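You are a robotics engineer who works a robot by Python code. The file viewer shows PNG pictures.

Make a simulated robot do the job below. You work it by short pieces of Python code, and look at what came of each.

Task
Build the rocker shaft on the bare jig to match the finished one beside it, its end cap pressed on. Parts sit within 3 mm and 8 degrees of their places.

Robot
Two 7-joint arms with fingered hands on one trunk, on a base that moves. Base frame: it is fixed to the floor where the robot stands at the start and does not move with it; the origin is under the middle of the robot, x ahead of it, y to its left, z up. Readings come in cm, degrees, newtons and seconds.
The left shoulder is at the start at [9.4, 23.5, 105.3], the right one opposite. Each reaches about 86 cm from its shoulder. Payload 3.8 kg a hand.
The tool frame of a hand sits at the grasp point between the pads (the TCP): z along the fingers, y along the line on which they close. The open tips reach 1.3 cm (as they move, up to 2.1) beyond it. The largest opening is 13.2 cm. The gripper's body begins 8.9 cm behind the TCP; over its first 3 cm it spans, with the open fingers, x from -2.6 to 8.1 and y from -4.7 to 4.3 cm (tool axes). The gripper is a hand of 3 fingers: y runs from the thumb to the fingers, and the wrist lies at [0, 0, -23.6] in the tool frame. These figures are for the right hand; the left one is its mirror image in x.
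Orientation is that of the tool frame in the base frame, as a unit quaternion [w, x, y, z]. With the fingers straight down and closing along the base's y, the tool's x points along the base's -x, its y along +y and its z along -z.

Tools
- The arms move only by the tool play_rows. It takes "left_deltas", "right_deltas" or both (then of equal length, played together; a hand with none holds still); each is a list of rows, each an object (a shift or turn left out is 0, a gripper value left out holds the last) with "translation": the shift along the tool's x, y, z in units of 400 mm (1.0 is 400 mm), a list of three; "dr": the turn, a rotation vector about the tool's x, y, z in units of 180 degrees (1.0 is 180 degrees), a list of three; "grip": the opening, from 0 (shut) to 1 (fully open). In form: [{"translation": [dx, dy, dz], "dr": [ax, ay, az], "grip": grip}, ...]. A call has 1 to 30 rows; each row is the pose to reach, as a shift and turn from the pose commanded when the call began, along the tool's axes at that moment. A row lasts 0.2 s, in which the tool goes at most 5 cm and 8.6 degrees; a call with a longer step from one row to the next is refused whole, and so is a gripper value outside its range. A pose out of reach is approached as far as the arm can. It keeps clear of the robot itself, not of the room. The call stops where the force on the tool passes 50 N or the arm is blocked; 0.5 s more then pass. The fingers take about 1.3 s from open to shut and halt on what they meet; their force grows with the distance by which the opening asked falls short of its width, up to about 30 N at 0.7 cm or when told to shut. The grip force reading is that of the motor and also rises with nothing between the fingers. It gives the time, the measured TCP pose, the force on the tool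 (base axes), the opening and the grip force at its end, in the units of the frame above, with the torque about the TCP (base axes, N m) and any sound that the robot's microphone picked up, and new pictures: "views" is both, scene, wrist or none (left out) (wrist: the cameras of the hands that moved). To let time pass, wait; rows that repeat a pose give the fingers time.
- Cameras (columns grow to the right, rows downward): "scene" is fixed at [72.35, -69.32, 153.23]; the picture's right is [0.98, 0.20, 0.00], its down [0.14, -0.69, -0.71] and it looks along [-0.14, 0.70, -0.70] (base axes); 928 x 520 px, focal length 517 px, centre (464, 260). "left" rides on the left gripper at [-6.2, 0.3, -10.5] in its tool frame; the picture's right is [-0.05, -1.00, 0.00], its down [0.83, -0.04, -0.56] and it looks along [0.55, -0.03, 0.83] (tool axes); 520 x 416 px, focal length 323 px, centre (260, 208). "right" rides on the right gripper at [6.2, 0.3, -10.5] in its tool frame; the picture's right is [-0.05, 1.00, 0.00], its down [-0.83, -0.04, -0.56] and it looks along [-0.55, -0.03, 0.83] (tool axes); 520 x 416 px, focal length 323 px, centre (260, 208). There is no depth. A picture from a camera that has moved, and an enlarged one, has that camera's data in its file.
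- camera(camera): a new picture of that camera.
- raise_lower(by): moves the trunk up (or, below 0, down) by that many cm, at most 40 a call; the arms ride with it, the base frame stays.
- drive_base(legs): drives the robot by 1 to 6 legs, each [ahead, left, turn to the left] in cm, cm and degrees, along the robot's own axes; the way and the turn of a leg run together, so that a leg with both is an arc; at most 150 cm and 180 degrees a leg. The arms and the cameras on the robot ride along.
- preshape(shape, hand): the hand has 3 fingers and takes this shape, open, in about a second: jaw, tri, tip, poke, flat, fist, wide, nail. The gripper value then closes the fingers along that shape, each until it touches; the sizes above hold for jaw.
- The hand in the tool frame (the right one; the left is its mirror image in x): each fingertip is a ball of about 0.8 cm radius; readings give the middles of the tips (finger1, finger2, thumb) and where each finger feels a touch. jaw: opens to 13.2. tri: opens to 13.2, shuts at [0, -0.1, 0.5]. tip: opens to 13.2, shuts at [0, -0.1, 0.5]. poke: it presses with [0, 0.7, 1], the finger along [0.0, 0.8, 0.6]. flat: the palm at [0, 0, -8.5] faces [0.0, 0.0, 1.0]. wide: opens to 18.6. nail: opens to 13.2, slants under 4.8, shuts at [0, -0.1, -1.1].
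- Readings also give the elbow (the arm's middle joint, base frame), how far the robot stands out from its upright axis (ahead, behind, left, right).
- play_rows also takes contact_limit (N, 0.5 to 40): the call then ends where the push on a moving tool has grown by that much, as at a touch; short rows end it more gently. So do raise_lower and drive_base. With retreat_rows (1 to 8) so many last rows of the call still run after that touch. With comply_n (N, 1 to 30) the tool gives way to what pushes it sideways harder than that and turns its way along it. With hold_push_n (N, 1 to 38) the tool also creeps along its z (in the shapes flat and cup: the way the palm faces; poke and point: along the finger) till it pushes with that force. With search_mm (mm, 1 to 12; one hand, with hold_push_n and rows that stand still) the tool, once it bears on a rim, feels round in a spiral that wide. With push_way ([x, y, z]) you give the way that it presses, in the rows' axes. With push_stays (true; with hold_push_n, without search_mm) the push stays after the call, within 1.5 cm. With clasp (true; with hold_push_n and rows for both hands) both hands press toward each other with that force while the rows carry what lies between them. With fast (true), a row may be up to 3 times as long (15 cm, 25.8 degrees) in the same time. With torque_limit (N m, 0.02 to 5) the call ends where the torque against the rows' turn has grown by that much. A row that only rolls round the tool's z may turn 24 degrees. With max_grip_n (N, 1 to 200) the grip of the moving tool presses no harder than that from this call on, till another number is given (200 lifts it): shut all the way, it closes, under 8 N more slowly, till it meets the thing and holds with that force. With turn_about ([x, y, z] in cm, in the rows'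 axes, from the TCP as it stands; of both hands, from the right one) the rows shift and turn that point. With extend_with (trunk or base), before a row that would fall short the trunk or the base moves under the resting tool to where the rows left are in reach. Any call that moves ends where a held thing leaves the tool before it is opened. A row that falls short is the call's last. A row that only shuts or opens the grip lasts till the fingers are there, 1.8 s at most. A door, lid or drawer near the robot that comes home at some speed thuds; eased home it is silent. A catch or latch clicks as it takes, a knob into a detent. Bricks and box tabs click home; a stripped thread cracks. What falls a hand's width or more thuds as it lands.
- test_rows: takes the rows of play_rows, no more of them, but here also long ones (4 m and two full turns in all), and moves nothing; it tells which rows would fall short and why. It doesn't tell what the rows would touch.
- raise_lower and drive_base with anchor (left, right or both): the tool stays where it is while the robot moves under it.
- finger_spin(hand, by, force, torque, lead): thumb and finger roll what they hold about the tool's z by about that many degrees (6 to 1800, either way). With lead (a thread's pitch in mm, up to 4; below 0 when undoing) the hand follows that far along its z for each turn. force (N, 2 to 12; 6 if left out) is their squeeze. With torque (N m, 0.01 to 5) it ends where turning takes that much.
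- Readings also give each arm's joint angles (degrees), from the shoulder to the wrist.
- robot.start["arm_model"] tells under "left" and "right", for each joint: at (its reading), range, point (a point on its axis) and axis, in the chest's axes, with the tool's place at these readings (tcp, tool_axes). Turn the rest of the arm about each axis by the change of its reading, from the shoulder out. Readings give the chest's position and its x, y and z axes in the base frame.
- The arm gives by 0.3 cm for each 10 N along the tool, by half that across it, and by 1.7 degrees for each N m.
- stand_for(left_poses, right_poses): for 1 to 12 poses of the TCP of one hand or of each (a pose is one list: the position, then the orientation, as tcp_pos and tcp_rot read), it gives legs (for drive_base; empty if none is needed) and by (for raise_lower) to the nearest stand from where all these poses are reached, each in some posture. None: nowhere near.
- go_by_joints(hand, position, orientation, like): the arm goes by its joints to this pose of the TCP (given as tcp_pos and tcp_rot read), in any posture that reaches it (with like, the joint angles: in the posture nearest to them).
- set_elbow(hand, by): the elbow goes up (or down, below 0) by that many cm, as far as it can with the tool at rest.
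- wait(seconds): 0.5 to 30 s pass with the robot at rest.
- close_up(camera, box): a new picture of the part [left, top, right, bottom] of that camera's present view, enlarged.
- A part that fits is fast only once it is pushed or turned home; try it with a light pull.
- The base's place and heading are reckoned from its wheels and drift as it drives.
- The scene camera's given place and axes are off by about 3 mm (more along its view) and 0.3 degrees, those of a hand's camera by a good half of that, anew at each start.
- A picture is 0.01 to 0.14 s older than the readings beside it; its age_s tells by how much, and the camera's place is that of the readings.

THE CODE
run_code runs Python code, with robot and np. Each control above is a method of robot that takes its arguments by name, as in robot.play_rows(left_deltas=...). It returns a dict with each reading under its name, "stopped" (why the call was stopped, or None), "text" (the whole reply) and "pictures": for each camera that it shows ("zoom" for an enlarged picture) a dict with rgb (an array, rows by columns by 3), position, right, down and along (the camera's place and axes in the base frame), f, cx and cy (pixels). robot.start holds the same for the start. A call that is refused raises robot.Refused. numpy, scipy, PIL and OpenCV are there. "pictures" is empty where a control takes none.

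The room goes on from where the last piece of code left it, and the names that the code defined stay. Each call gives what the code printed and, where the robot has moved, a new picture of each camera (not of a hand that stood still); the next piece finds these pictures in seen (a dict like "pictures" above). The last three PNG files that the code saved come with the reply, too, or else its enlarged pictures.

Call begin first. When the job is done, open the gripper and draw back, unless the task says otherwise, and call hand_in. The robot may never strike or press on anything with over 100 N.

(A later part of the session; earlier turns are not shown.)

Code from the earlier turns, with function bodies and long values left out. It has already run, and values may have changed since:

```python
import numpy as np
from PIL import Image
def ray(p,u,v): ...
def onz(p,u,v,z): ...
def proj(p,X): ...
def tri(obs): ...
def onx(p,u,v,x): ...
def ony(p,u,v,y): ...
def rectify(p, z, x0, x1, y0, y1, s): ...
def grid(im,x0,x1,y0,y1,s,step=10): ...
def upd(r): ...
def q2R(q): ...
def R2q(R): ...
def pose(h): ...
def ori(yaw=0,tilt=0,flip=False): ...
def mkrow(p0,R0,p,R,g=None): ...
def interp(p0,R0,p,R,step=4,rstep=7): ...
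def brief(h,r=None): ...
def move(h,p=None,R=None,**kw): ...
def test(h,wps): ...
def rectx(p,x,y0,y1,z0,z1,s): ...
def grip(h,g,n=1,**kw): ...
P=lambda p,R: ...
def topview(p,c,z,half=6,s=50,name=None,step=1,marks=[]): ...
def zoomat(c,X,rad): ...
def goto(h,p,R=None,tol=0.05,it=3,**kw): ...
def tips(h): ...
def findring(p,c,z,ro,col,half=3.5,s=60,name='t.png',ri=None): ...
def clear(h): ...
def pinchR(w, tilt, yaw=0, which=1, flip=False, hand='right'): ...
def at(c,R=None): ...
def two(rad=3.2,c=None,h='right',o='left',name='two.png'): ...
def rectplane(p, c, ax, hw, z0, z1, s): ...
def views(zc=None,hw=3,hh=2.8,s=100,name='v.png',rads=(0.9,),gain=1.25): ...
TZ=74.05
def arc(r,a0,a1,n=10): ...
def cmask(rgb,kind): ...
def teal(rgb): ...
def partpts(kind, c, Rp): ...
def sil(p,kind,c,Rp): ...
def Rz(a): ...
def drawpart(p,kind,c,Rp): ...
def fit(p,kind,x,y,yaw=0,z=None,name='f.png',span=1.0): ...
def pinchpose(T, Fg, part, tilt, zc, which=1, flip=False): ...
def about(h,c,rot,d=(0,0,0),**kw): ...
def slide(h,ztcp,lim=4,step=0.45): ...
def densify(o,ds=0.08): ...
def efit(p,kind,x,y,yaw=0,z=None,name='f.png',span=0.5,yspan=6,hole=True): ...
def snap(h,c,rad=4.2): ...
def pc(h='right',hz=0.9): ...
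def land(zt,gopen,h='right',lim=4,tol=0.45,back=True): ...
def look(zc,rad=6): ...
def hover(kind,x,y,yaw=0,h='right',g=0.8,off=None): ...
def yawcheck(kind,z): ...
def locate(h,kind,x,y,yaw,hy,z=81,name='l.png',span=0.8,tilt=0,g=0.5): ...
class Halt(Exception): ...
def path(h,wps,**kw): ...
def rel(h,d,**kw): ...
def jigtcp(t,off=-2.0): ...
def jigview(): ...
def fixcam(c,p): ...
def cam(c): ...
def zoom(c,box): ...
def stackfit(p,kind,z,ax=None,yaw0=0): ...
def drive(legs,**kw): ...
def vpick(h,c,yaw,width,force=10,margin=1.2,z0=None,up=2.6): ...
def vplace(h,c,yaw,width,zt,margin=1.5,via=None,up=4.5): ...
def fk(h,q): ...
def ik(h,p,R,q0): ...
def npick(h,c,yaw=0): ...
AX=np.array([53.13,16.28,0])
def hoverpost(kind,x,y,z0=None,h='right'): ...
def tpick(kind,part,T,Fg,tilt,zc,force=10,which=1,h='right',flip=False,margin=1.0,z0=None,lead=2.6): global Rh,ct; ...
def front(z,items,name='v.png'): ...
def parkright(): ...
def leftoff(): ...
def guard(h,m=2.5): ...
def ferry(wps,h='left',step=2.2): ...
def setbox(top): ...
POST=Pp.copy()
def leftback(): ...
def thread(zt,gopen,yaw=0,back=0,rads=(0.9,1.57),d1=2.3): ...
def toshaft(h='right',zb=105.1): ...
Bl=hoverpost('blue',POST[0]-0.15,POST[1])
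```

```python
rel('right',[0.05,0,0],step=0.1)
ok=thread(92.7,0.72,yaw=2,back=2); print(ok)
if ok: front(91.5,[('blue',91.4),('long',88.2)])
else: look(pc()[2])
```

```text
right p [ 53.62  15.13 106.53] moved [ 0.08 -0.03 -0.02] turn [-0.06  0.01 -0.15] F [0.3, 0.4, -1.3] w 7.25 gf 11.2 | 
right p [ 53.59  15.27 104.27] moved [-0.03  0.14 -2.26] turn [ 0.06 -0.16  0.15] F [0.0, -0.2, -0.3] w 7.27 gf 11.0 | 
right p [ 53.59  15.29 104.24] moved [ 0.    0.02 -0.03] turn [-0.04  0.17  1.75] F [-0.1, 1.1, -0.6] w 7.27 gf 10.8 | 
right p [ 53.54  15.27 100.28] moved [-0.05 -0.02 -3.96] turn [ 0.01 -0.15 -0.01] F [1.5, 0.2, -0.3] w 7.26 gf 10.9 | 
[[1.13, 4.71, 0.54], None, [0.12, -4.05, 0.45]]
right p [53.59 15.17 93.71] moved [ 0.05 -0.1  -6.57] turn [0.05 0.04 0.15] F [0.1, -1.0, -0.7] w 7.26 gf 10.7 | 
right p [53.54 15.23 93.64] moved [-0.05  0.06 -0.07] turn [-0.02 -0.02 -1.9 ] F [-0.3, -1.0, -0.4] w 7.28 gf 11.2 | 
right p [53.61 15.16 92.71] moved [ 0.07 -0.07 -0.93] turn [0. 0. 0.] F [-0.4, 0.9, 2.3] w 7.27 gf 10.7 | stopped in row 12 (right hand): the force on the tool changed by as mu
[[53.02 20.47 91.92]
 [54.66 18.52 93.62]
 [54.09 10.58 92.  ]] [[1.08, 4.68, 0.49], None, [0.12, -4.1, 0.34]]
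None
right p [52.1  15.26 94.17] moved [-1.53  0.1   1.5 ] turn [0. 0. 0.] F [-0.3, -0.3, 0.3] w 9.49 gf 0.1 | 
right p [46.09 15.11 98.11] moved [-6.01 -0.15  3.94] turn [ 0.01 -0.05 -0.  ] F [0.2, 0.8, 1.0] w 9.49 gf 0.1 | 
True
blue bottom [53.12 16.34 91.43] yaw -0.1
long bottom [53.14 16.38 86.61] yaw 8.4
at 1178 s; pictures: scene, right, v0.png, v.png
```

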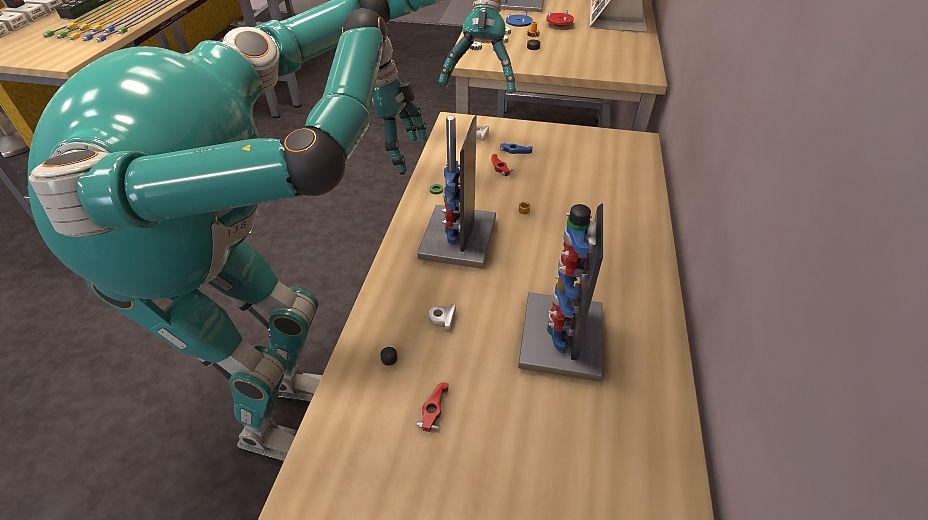

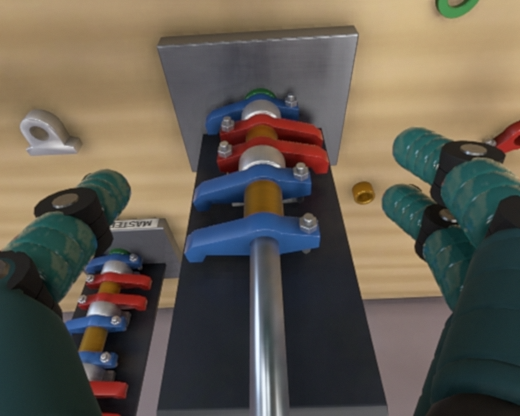

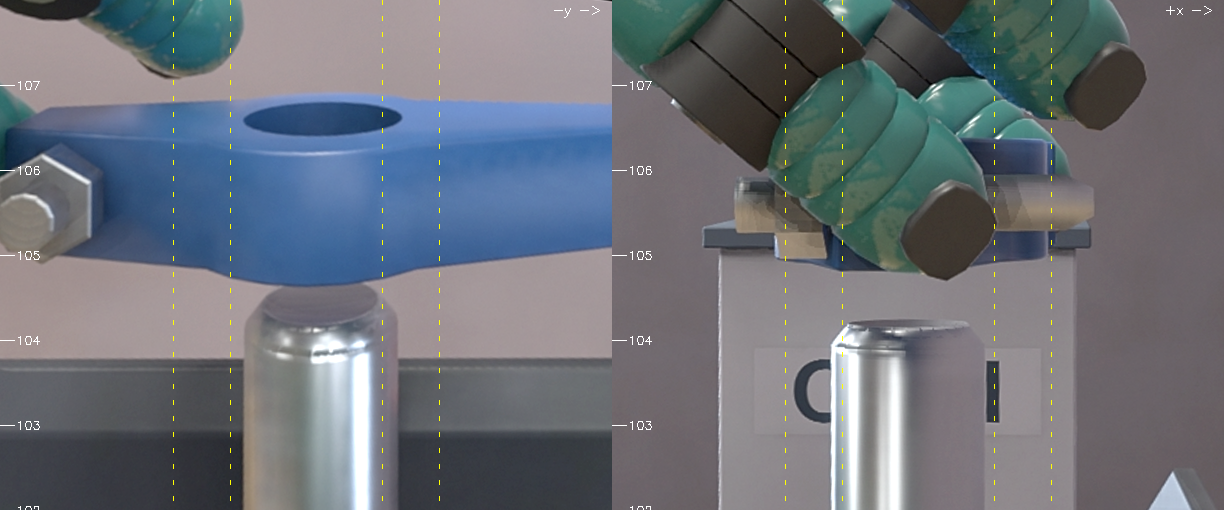

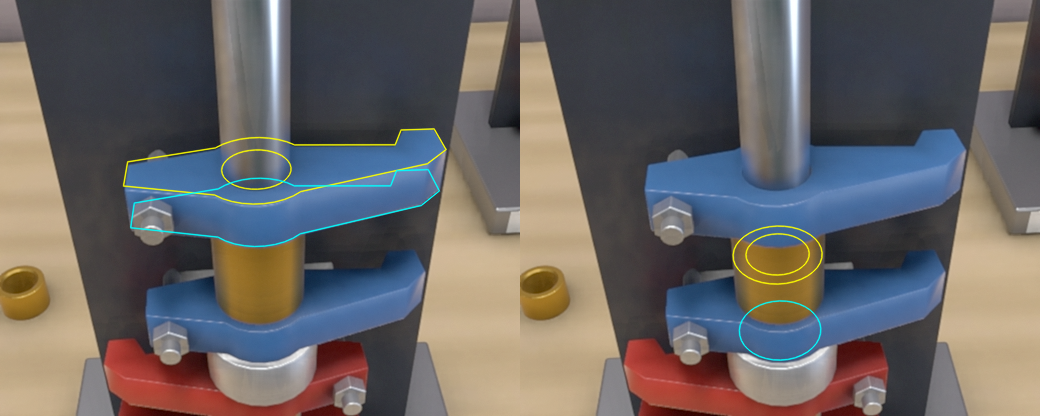

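```python
setbox(92.8)
path('right',[([44,4,92],ori(0,12)),([50,-7,85],ori(0,10))],step=3.5,quiet=True)
Pp=hover('ped',POST[0],POST[1],POST[2],g=0.6); print(Pp)
tpick('ped',Pp,(0.3,-2.6),(0.3,2.6),47,1.2,force=9,lead=1.6)
```

```text
efit ped [55.46 -7.04  0.48] score 0.61
[55.46 -7.04  0.48]
right p [55.91 -7.04 77.31] z [ 0.73  0.01 -0.69] y [0.15 0.97 0.17] F [0.1, -0.1, 0.4] w 4.54 gf 0.1 J [91.0, 51.1, -79.8, 120.1, 22.7, -84.0, 20.0] el [36.42, -36.75, 99.42] stop None
right p [55.66 -7.3  75.9 ] moved [-0.25 -0.26 -1.41] turn [0.47 0.06 0.08] F [0.1, -0.1, 1.7] w 4.54 gf 0.1 | 
[[ 55.67  -4.04  75.21]
 [ 57.25  -4.66  76.96]
 [ 55.43 -10.33  75.14]] [None, None, [0.52, -3.47, 1.34]]
w 3.12 gf 6.0 [[0.98, 1.86, 0.48], [-0.68, 1.93, 1.31], [0.16, -1.59, 0.41]]
[[55.59 -4.57 75.15]
 [57.08 -5.64 76.8 ]
 [55.66 -9.53 75.22]]
right p [55.74 -7.28 76.83] moved [0.09 0.03 0.96] turn [-0.1   0.01 -0.04] F [0.3, 0.0, -0.3] w 2.99 gf 8.8 | 
[[1.0, 1.91, 0.52], None, [0.17, -1.61, 0.45]]
[[1.02, 1.99, 0.45], None, [0.23, -1.48, 0.42]]
at 1194 s; pictures: scene, right, a.png, pk.png
```

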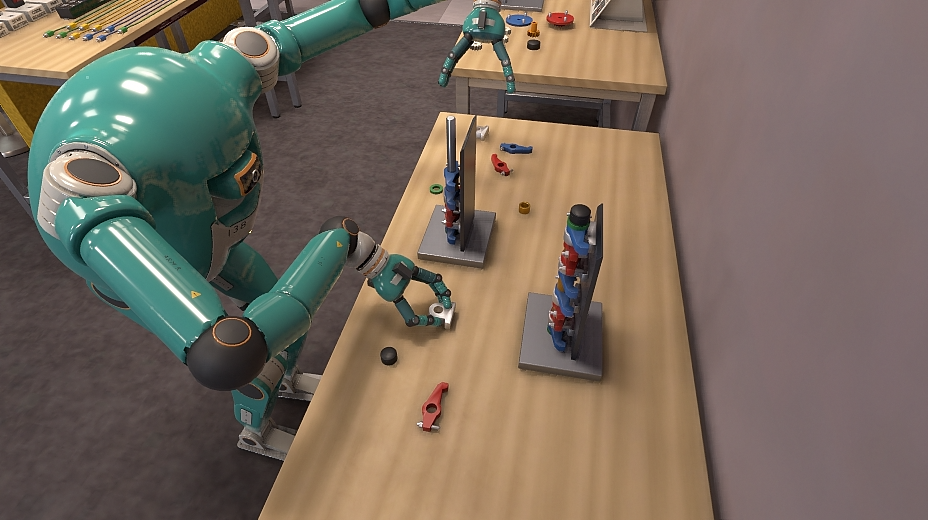

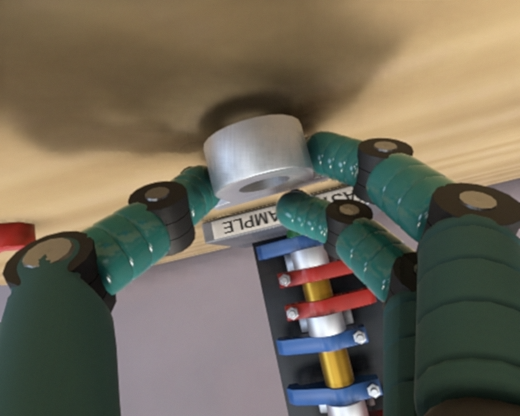

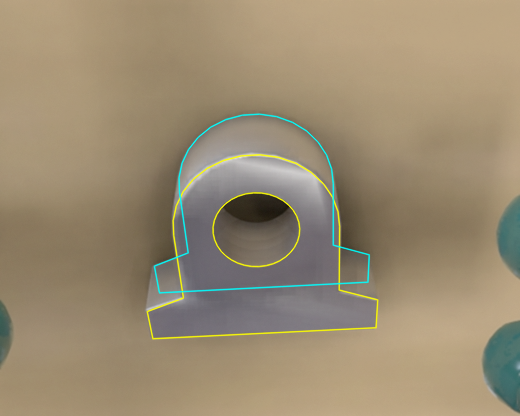

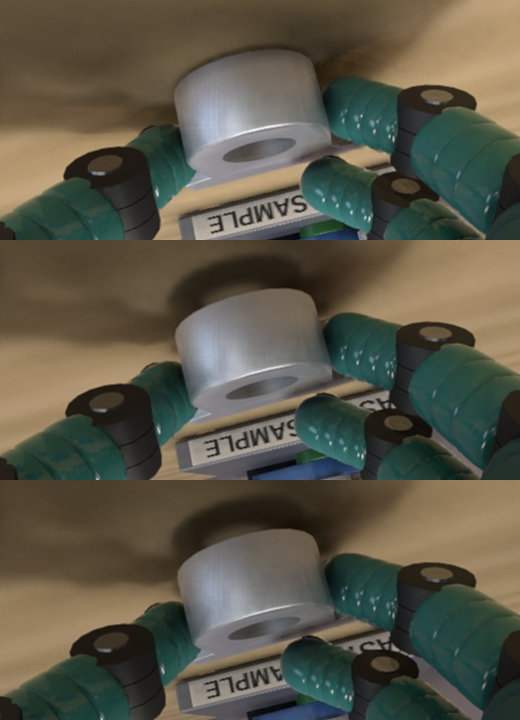

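```python
r=upd(robot.wait(seconds=2)); print(r.get('right_touch'), r['right_grip_width'], r['right_grasp_force'])
print(tips('right')-pc(hz=0))
A3=zoomat('right',pc(),5.3)
```

```text
[[1.0, 2.02, 0.49], None, [0.18, -1.43, 0.41]] 2.76 9.2
[[ 0.13  2.49  1.09]
 [ 1.4   0.85  2.7 ]
 [ 0.16 -2.38  1.16]]
at 1196 s; pictures: scene, 1318_zoom.png
```

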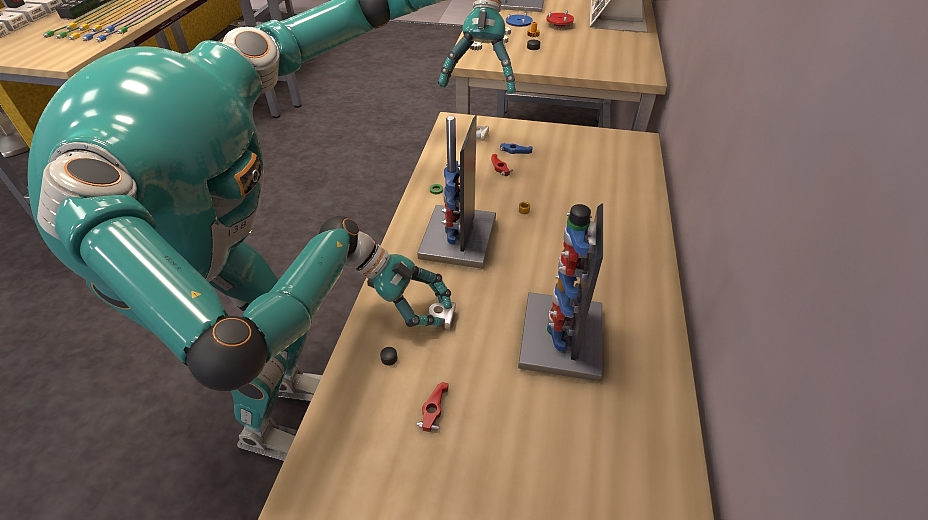

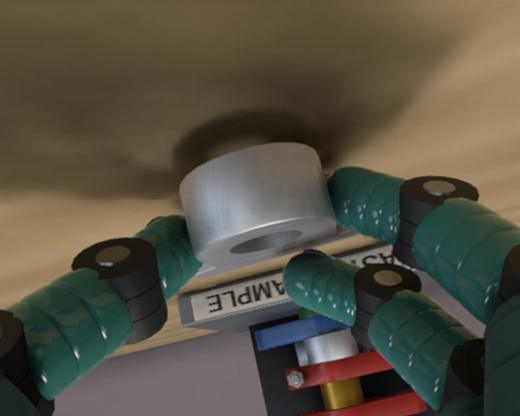

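```python
w0=np.sqrt(5.2**2-1.44)-1.6-1.6
print(w0)
r=grip('right',(w0+0.5)/13.2,max_grip_n=9); r=upd(robot.wait(seconds=2.5)); print(r.get('right_touch'), r['right_grip_width'], r['right_grasp_force'])
print(tips('right')-pc(hz=0))
A4=zoomat('right',pc(),5.3)
```

```text
1.8596442562694069
[[1.01, 2.0, 0.54], None, [0.16, -1.5, 0.36]] 2.76 9.4
[[ 0.13  2.49  1.09]
 [ 1.4   0.85  2.7 ]
 [ 0.16 -2.38  1.16]]
at 1199 s; pictures: scene, 1323_zoom.png
```

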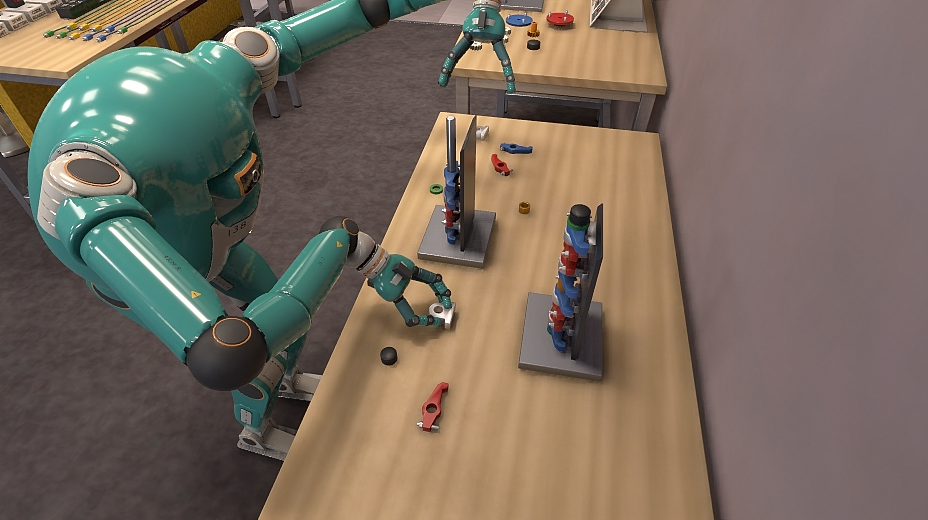

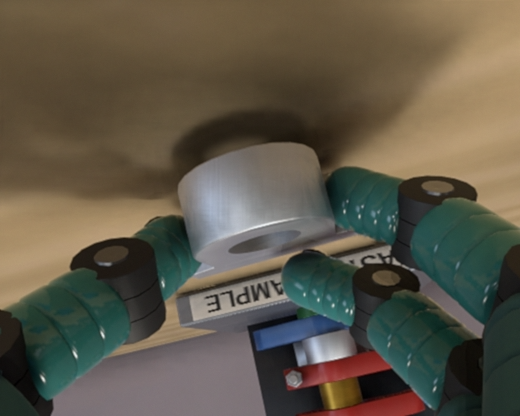

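```python
toshaft()
ps=views(zc=105,hw=3.6,hh=3,s=85,rads=(0.9,1.79)); print(pc(hz=0))
```

```text
right p [ 53.45  16.18 107.11] z [ 0.73  0.02 -0.69] y [0.15 0.97 0.18] F [0.3, 1.0, -0.1] w 2.76 gf 9.3 J [138.5, 21.6, -71.1, 88.1, 63.6, -98.4, 16.2] el [37.97, -14.05, 119.87] stop None
[[1.01, 1.85, 0.53], None, [0.22, -1.67, 0.42]]
[ 53.26  16.44 105.29]
at 1209 s; pictures: scene, right, v.png
```

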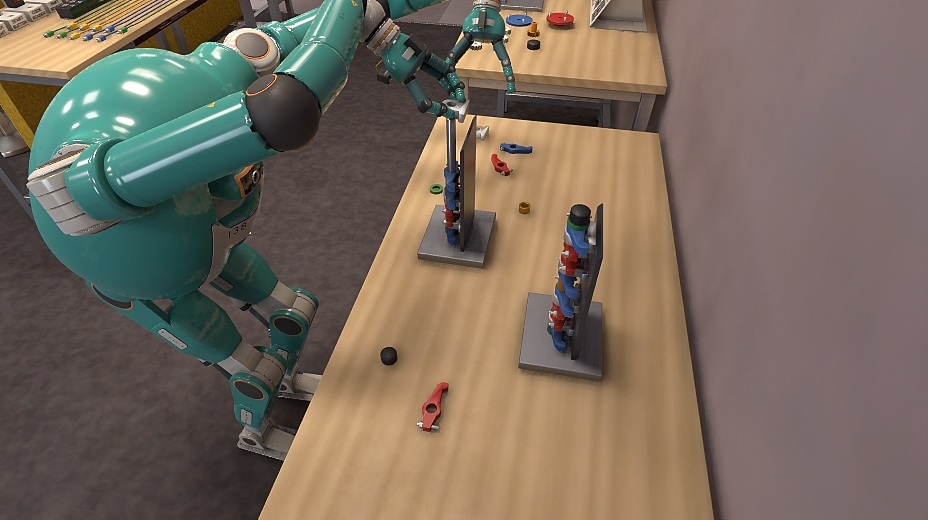

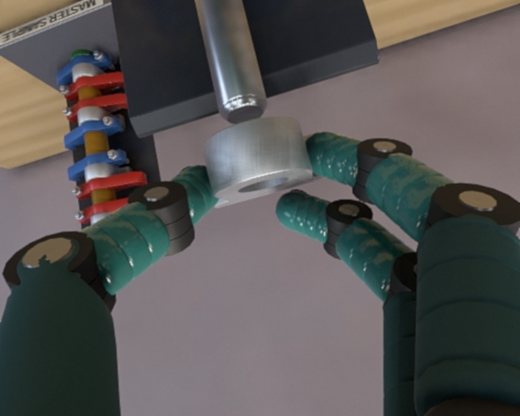

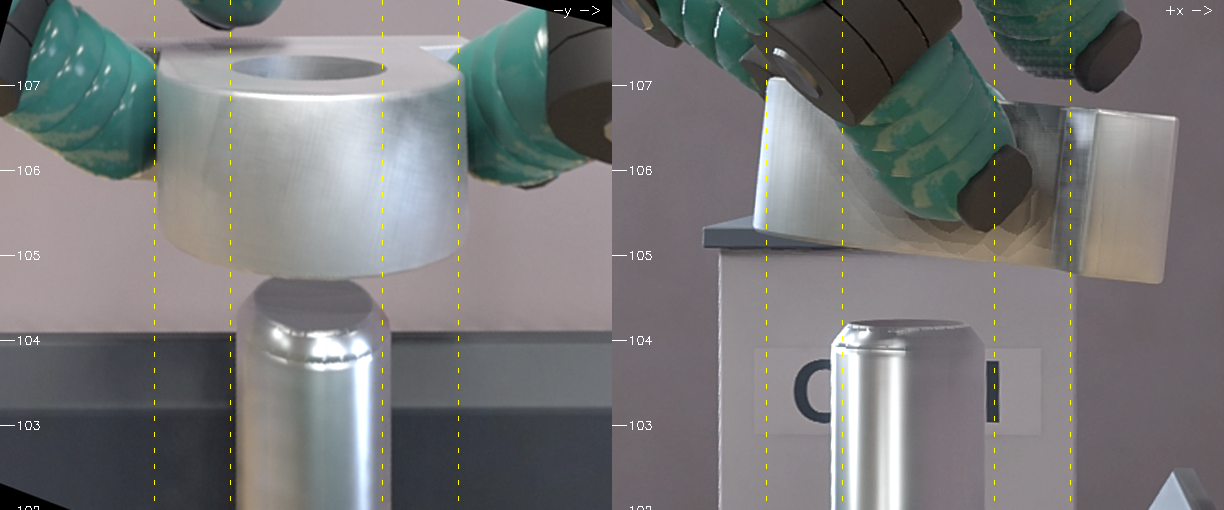

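```python
about('right',pc(),[0,-5,0],d=[-0.03,0,-0.2],step=0.1)
ps=views(zc=105,hw=3.6,hh=3,s=85,rads=(0.9,1.79)); print(pc(hz=0)); print(tips('right'))
```

```text
right p [ 53.28  16.12 106.89] moved [-0.17 -0.06 -0.22] turn [-0.01 -4.82  0.2 ] F [0.4, -0.3, -0.6] w 2.76 gf 8.9 | 
[ 53.25  16.38 105.06]
[[ 53.28  18.87 106.18]
 [ 54.41  17.21 107.88]
 [ 53.31  14.   106.21]]
at 1210 s; pictures: scene, right, v.png
```

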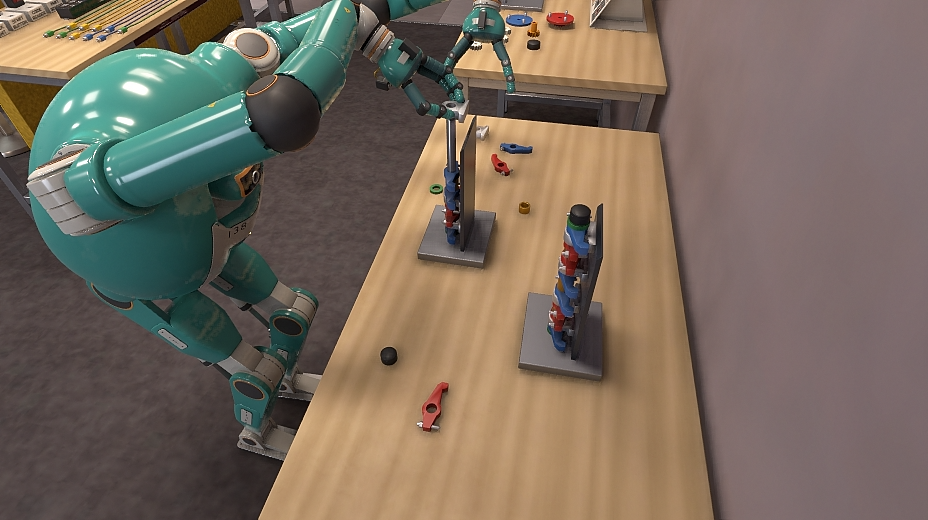

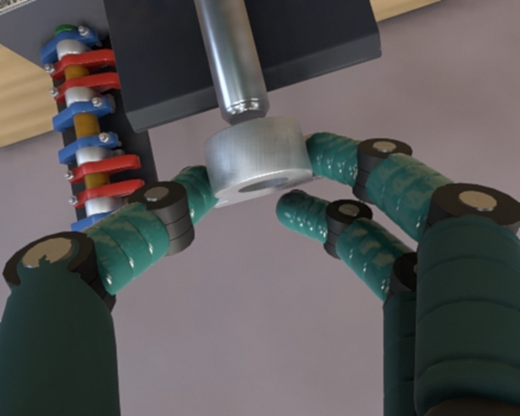

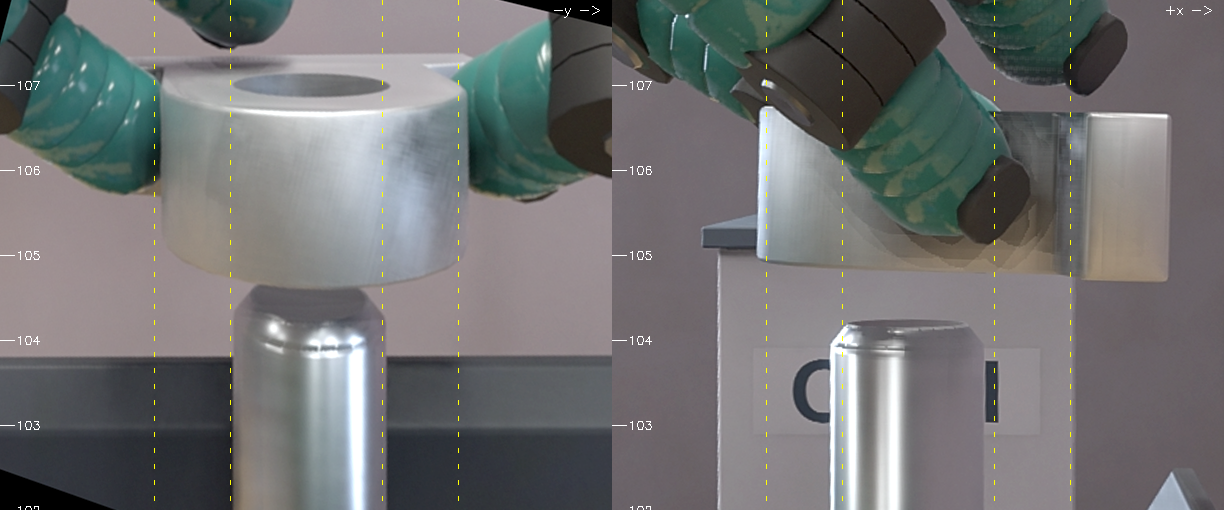

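```python
rel('right',[0,0.05,0],step=0.1)
r=rel('right',[0,0,-2.2],step=0.15,contact_limit=3.5); print(r.get('right_touch'))
if not r['stopped']:
    r=grip('right',(w0+0.5)/13.2,max_grip_n=6.5); r=upd(robot.wait(seconds=1)); print(r.get('right_touch'), r['right_grip_width'], r['right_grasp_force'])
print(tips('right')-pc(hz=0))
ps=views(zc=104,hw=3.6,hh=3,s=85,rads=(0.9,1.79)); print(pc(hz=0))
```

```text
right p [ 53.27  16.12 106.9 ] moved [-0.01  0.    0.01] turn [0. 0. 0.] F [-0.1, -0.4, -0.4] w 2.76 gf 9.1 | 
right p [ 53.37  16.07 104.71] moved [ 0.1  -0.05 -2.19] turn [0. 0. 0.] F [-0.4, 0.7, -0.3] w 2.76 gf 8.8 | 
[[0.97, 1.92, 0.57], None, [0.15, -1.64, 0.45]]
[[1.04, 1.93, 0.45], None, [0.2, -1.62, 0.45]] 2.73 6.4
[[-0.01  2.41  1.09]
 [ 1.22  0.96  2.91]
 [ 0.13 -2.51  1.06]]
[ 53.31  16.35 102.89]
at 1215 s; pictures: scene, right, v.png
```

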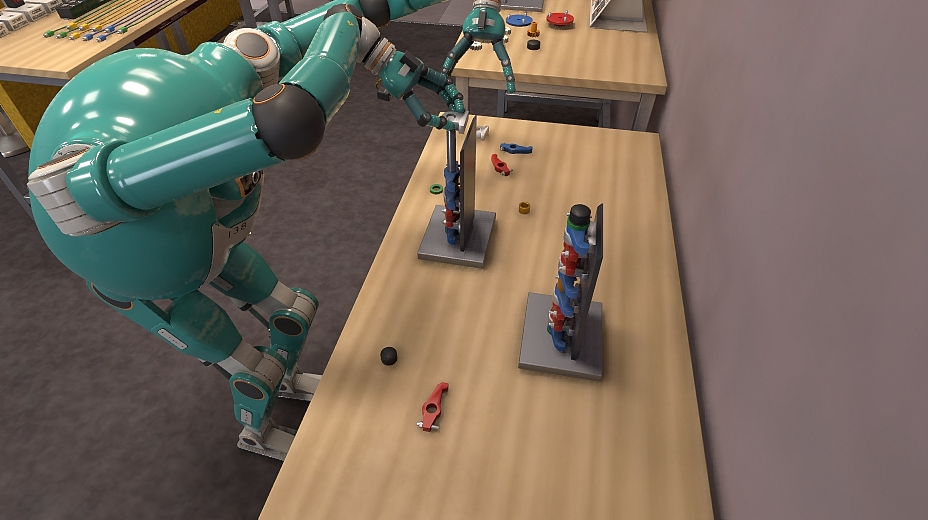

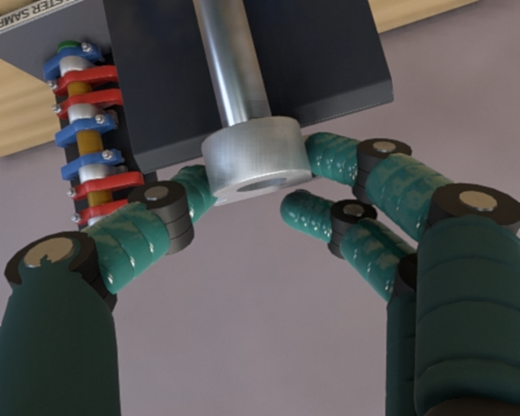

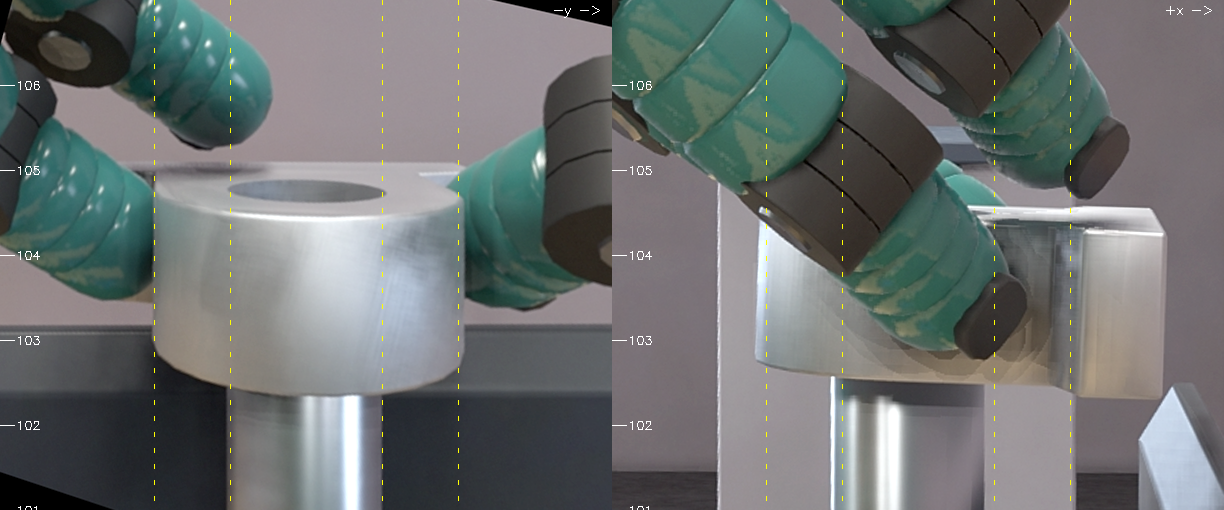

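```python
r=rel('right',[0,0,-3.5],step=0.15,contact_limit=4.5); print(r.get('right_touch')); print(tips('right')-pc(hz=0))
ok=False
if not r['stopped']:
    ok=land(92.6+1.95,0.355); print(ok)
if ok: front(93,[('ped',92.8),('blue',91.4)])
else: look(pc()[2])
```

```text
right p [ 53.22  16.11 101.22] moved [-0.13  0.02 -3.5 ] turn [0. 0. 0.] F [-0.8, 0.6, 0.2] w 2.87 gf 2.5 | 
[[0.97, 1.88, 0.47], None, [0.11, -1.65, 0.39]]
[[ 0.05  2.41  1.14]
 [ 1.34  1.25  2.87]
 [ 0.01 -2.46  1.11]]
right p [53.48 16.14 95.61] moved [ 0.26  0.03 -5.61] turn [0. 0. 0.] F [-1.9, 0.9, -0.4] w 2.87 gf 3.1 | 
right p [53.34 16.16 94.51] moved [-0.14  0.02 -1.1 ] turn [0. 0. 0.] F [0.2, 0.4, 0.5] w 2.91 gf 4.2 | stopped in row 12 (right hand): the force on the tool changed by as mu
[[53.32 18.77 93.84]
 [54.6  17.68 95.54]
 [53.29 13.92 93.85]] [[0.97, 1.89, 0.5], None, [0.19, -1.53, 0.38]]
[None, None, [0.46, -4.01, 1.43]]
right p [51.62 16.07 95.86] moved [-1.72 -0.09  1.34] turn [ 0.17  0.25 -0.03] F [-0.1, 0.2, -1.0] w 4.65 gf 0.0 | 
right p [45.65 16.17 99.97] moved [-5.97  0.1   4.11] turn [0. 0. 0.] F [0.1, 0.2, 0.1] w 4.65 gf 0.1 | 
True
Traceback (most recent call last):
  File "code134", line 5, in <module>
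    if ok: front(93,[('ped',92.8),('blue',91.4)])
           ~~~~~^^^^^^^^^^^^^^^^^^^^^^^^^^^^^^^^^
  File "code100", line 7, in front
    Image.fromarray(np.hstack([stackfit(Rz_,k,zz) for k,zz in items])).save(name)
                               ~~~~~~~~^^^^^^^^^^
  File "code70", line 14, in stackfit
    for sp in (0.3,0.1): v=minimize(cost,v,method='Nelder-Mead',options={'initial_simplex':np.vstack([v,v+sp*np.eye(4)]),'xatol':0.004,'fatol':1}).x
                           ~~~~~~~~^^^^^^^^^^^^^^^^^^^^^^^^^^^^^^^^^^^^^^^^^^^^^^^^^^^^^^^^^^^^^^^^^^^^^^^^^^^^^^^^^^^^^^^^^^^^^^^^^^^^^^^^^^^^^^^
  File "code70", line 12, in cost
    def cost(v): return -float(Wt[sil(p,kind,np.array([ax[0]+v[3]*0.3,ax[1]+v[0],z+v[1]]),Rz(v[2]*10))].sum())+3000*v[3]**2
                               ~~^^^^^^^^^^^^^^^^^^^^^^^^^^^^^^^^^^^^^^^^^^^^^^^^^^^^^^^^^^^^^^^^^^^^^^
IndexError: boolean index did not match indexed array along axis 0; size of axis is 1 but size of corresponding boolean axis is 416
at 1232 s; pictures: scene, right, 1360_zoom.png
```

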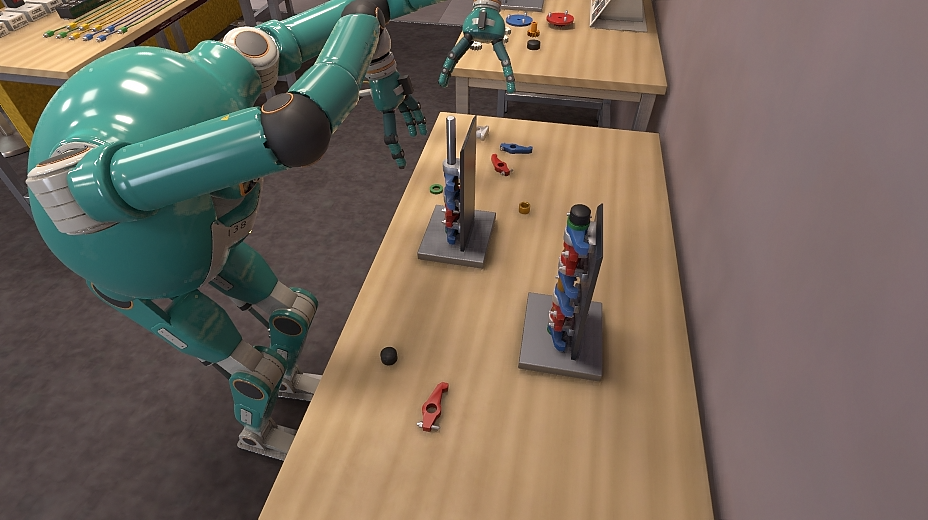

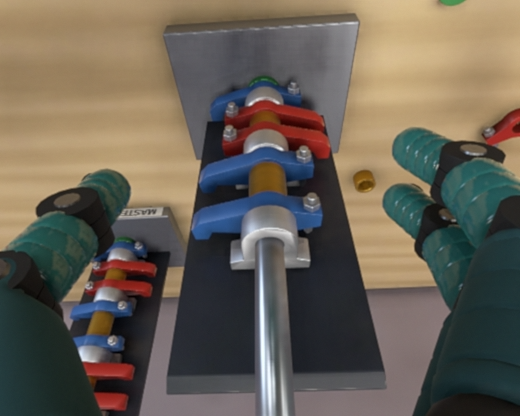

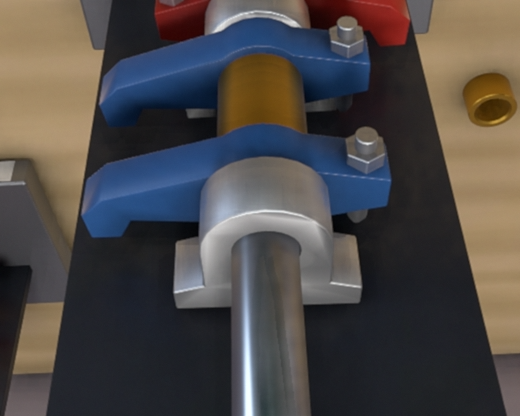

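```python
Rz_=zoomat('right',[AX[0],AX[1],92],5.8)
Image.fromarray(stackfit(Rz_,'blue',91.4)).save('v.png')
setbox(94.6)
parkright()
leftoff(); clear('left')
```

```text
blue bottom [53.13 16.39 91.27] yaw -1.1
left p [53.97 42.1  88.16] z [ 0.  0. -1.] y [0. 1. 0.] F [0.1, -0.6, -0.1] w 5.99 gf 0.1 J [84.5, 83.1, -45.7, 88.3, -89.1, 97.7, -63.7] el [26.61, 52.42, 107.95] stop None
  clear {'master': (42.9, 'cam'), 'shaft': (20.1, 'hand'), 'plate': (14.8, 'hand'), 'stack': (16.1, 'hand')}
at 1241 s; pictures: scene, right, left, v.png
```

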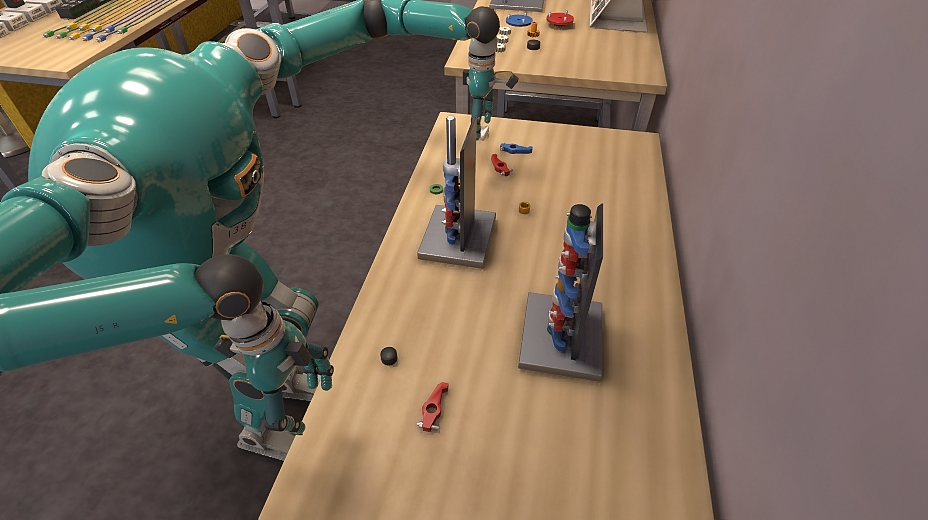

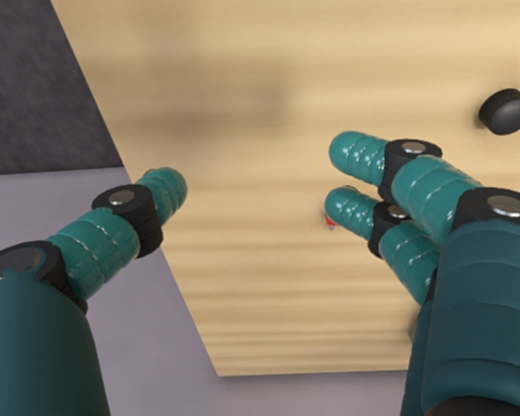

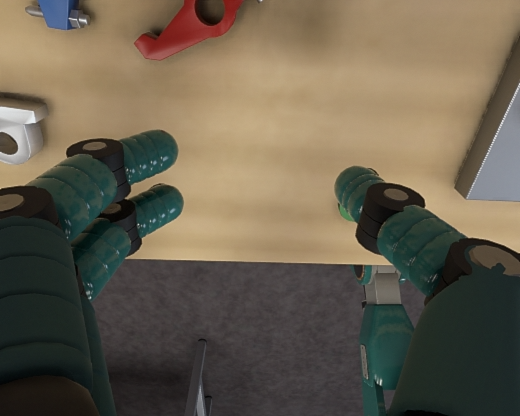

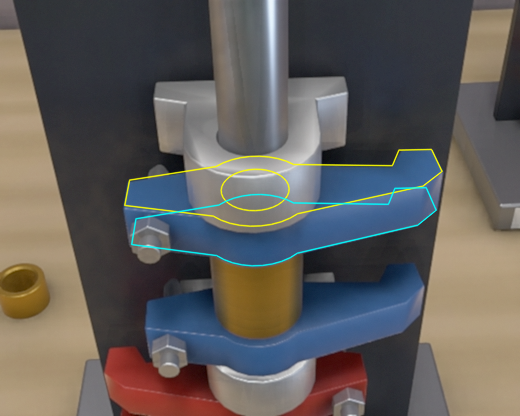

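```python
print(test('left',[([52,52,84],ori(45,0)),([50,60,81],ori(90,0)),([50.3,60.3,75.4],ori(90,0)),([50,60,80],ori(90,0)),([48,40,80],ori(90,0)),([42,29,79],ori(90,0)),([41.5,16,79],ori(90,0)),([42,4,79],ori(90,0)),([46,-6,79],ori(90,0)),([52,-11,79],ori(90,0)),([52,-11,75.4],ori(90,0))]))
for xy in ((51,-11),(49,-9)):
    pg,Rg,w=pinchpose((-0.15,-4.3),(0.85,6.05),(xy[0],xy[1],0),53,TZ+2.4)
    print(test('right',[(pg+[-1,0,6],Rg),(pg,Rg),(pg+[0,0,4],Rg),([54,-3,108],Rg)]))
```

```text
every row is in reach
left fingertips at the last pose, as now bent (base frame): [[48.5, -9.9, 74.8], [48.5, -12.3, 74.8], [56.2, -11.1, 74.9]]
every row is in reach
right fingertips at the last pose, as now bent (base frame): [[54.3, 0.5, 107.2], [55.7, 0.1, 109.1], [53.8, -6.6, 107.5]]
every row is in reach
right fingertips at the last pose, as now bent (base frame): [[54.3, 0.5, 107.2], [55.7, 0.1, 109.1], [53.8, -6.6, 107.5]]
at 1241 s; pictures: scene
```

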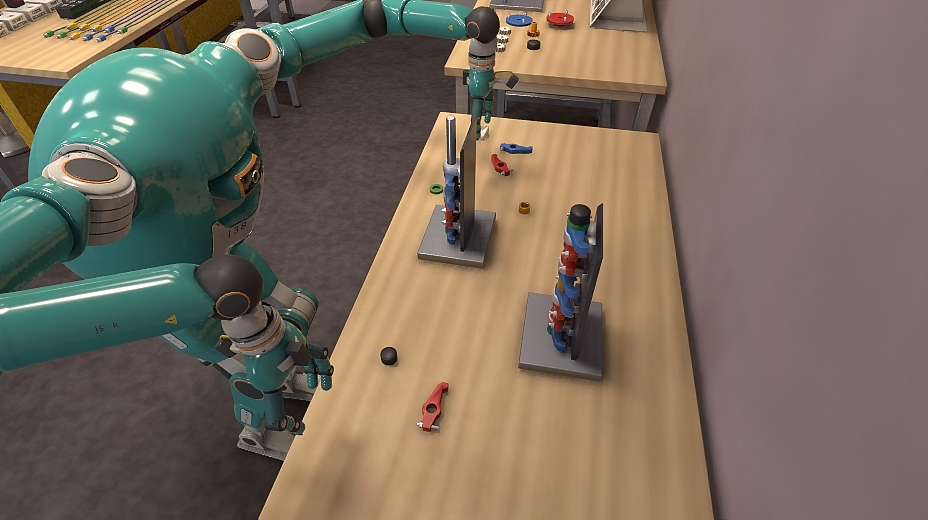

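```python
path('left',[([52,52,84],ori(45,0))],quiet=True)
P4=locate('left','ped',49.6,60.3,0,90,g=0.6,span=1.2); print(P4); brief('left')
```

```text
clear {'master': (62.5, 'fore'), 'shaft': (37.4, 'upper'), 'plate': (34.8, 'fore'), 'stack': (35.6, 'hand')}
efit ped [49.56 61.01 -5.62] score 0.77
[49.56 61.01 -5.62]
left p [49.6  61.87 81.02] z [ 0. -0. -1.] y [-1.    0.01 -0.  ] F [0.0, -0.3, -0.4] w 7.69 gf 0.1 J [67.0, 92.8, -46.1, 67.3, -83.0, 83.0, -6.9] el [20.25, 55.24, 107.81] stop None
at 1245 s; pictures: scene, left, l.png
```

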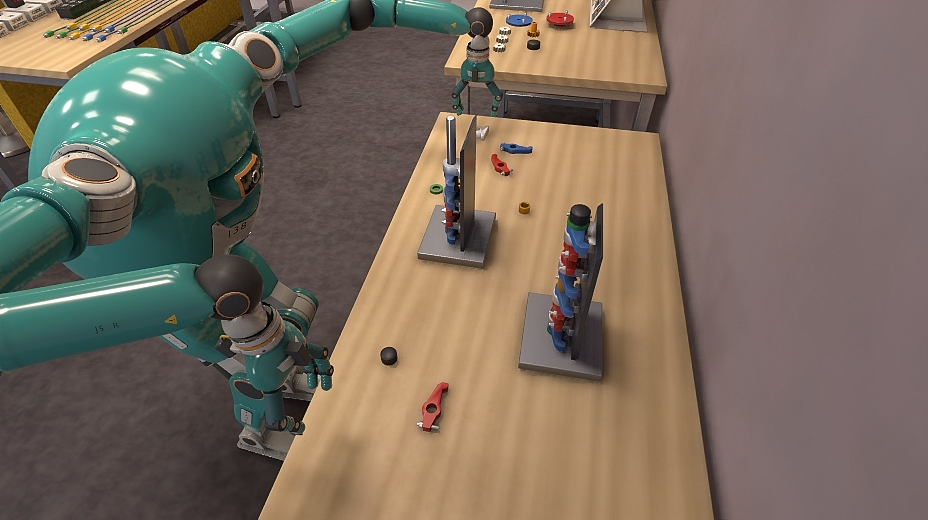

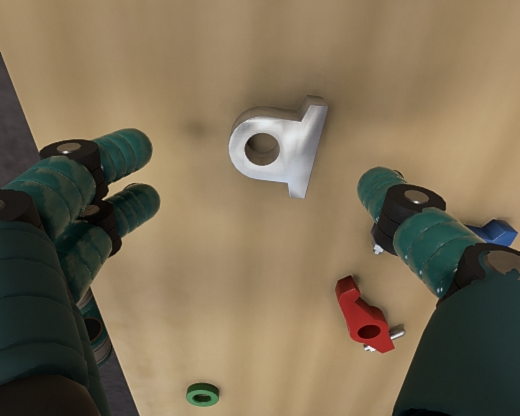

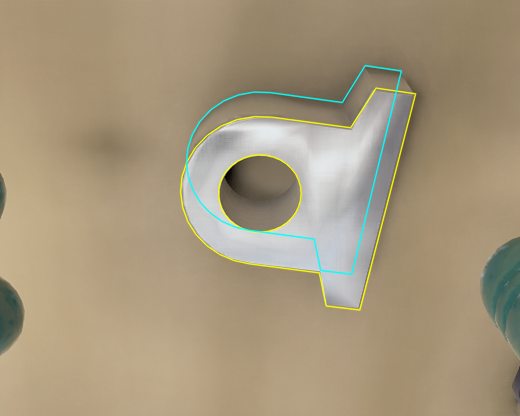

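```python
c=P4[:2]+(Rz(P4[2])@[0.69,0,0])[:2]
pz=vpick('left',c,90+P4[2],4.5,force=10)
ferry([([49,45,80],90),([42,29,79.5],90),([41.5,16,79],90),([42,4,79],90),([46,-6,79],90)]); brief('left')
```

```text
left p [50.02 60.73 76.57] z [ 0.  0. -1.] y [-1.   0.1  0. ] F [-0.3, -0.8, 0.2] w 5.67 gf 0.0 J [64.7, 89.0, -47.2, 66.7, -85.0, 78.8, -10.7] el [21.38, 55.28, 105.89] stop None
left p [50.07 60.73 75.36] moved [ 0.05  0.   -1.21] turn [0. 0. 0.] F [0.1, -0.6, 0.3] w 5.67 gf 0.0 | stopped in row 14 (left hand): the force on the tool changed by as muc
w 3.96 gf 8.1 [[-1.01, 2.32, 0.71], [0.72, 2.06, 0.46], [-0.03, -2.19, 0.42]]
lifted w 3.86 [[-1.01, 2.39, 0.48], [0.73, 2.08, 0.55], [0.04, -2.09, 0.41]]
  clear {'master': (47.5, 'fore'), 'shaft': (22.9, 'fore'), 'plate': (18.4, 'fore'), 'stack': (18.8, 'hand')}
  clear {'master': (39.3, 'fore'), 'shaft': (10.4, 'fore'), 'plate': (10.2, 'fore'), 'stack': (7.1, 'hand')}
  clear {'master': (32.5, 'fore'), 'shaft': (5.7, 'fore'), 'plate': (9.6, 'fore'), 'stack': (5.1, 'hand')}
  clear {'master': (28.6, 'fore'), 'shaft': (6.3, 'fore'), 'plate': (9.7, 'fore'), 'stack': (7.0, 'hand')}
  clear {'master': (24.3, 'fore'), 'shaft': (5.3, 'fore'), 'plate': (8.0, 'fore'), 'stack': (5.8, 'fore')}
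left p [45.95 -5.97 79.  ] z [ 0.  0. -1.] y [-1.   -0.01 -0.  ] F [0.2, 0.3, -0.5] w 3.86 gf 9.6 J [102.1, 22.6, -64.9, 87.9, -104.6, 97.2, 84.6] el [40.07, 23.21, 99.62] stop None
at 1266 s; pictures: scene, left
```

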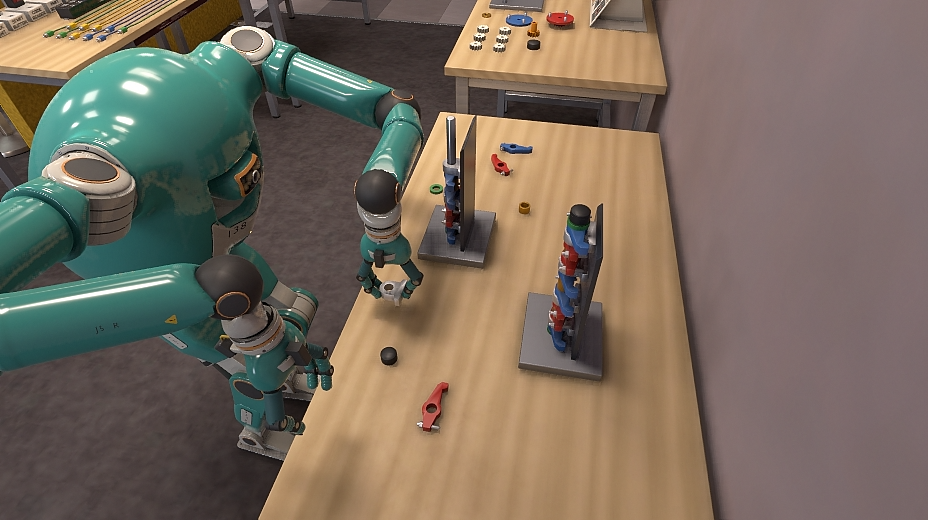

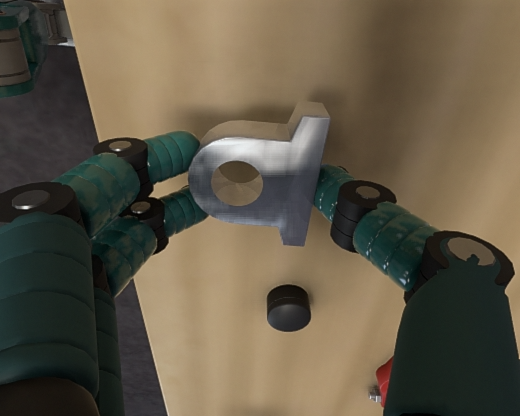

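```python
ferry([([48.6,-7.5,79],90)])
vplace('left',[48.6,-7.5],91.5,4.5,pz[2],margin=1.4); guard('left')
Pz=zoomat('left',[48,-7.5,75],5); POST=efit(Pz,'ped',48,-7.4,0,name='l.png',span=0.8,yspan=9)
```

```text
clear {'master': (21.3, 'fore'), 'shaft': (4.4, 'fore'), 'plate': (6.7, 'fore'), 'stack': (5.0, 'fore')}
left p [48.63 -7.57 76.07] z [-0.  0. -1.] y [-1.   -0.03  0.  ] F [0.4, 0.0, -0.8] w 3.86 gf 10.2 J [101.9, 18.4, -66.8, 77.3, -106.6, 93.4, 79.9] el [39.93, 20.83, 99.07] stop None
left p [48.51 -7.65 75.52] moved [-0.12 -0.08 -0.55] turn [-0.08 -0.08 -0.  ] F [-0.7, 0.8, 1.0] w 3.86 gf 10.0 | stopped in row 9 (left hand): the force on the tool changed by as much
  clear {'master': (21.8, 'fore'), 'shaft': (4.8, 'fore'), 'plate': (7.1, 'fore'), 'stack': (5.9, 'fore')}
efit ped [47.64 -7.24 -0.3 ] score 0.89
at 1273 s; pictures: scene, left, l.png
```

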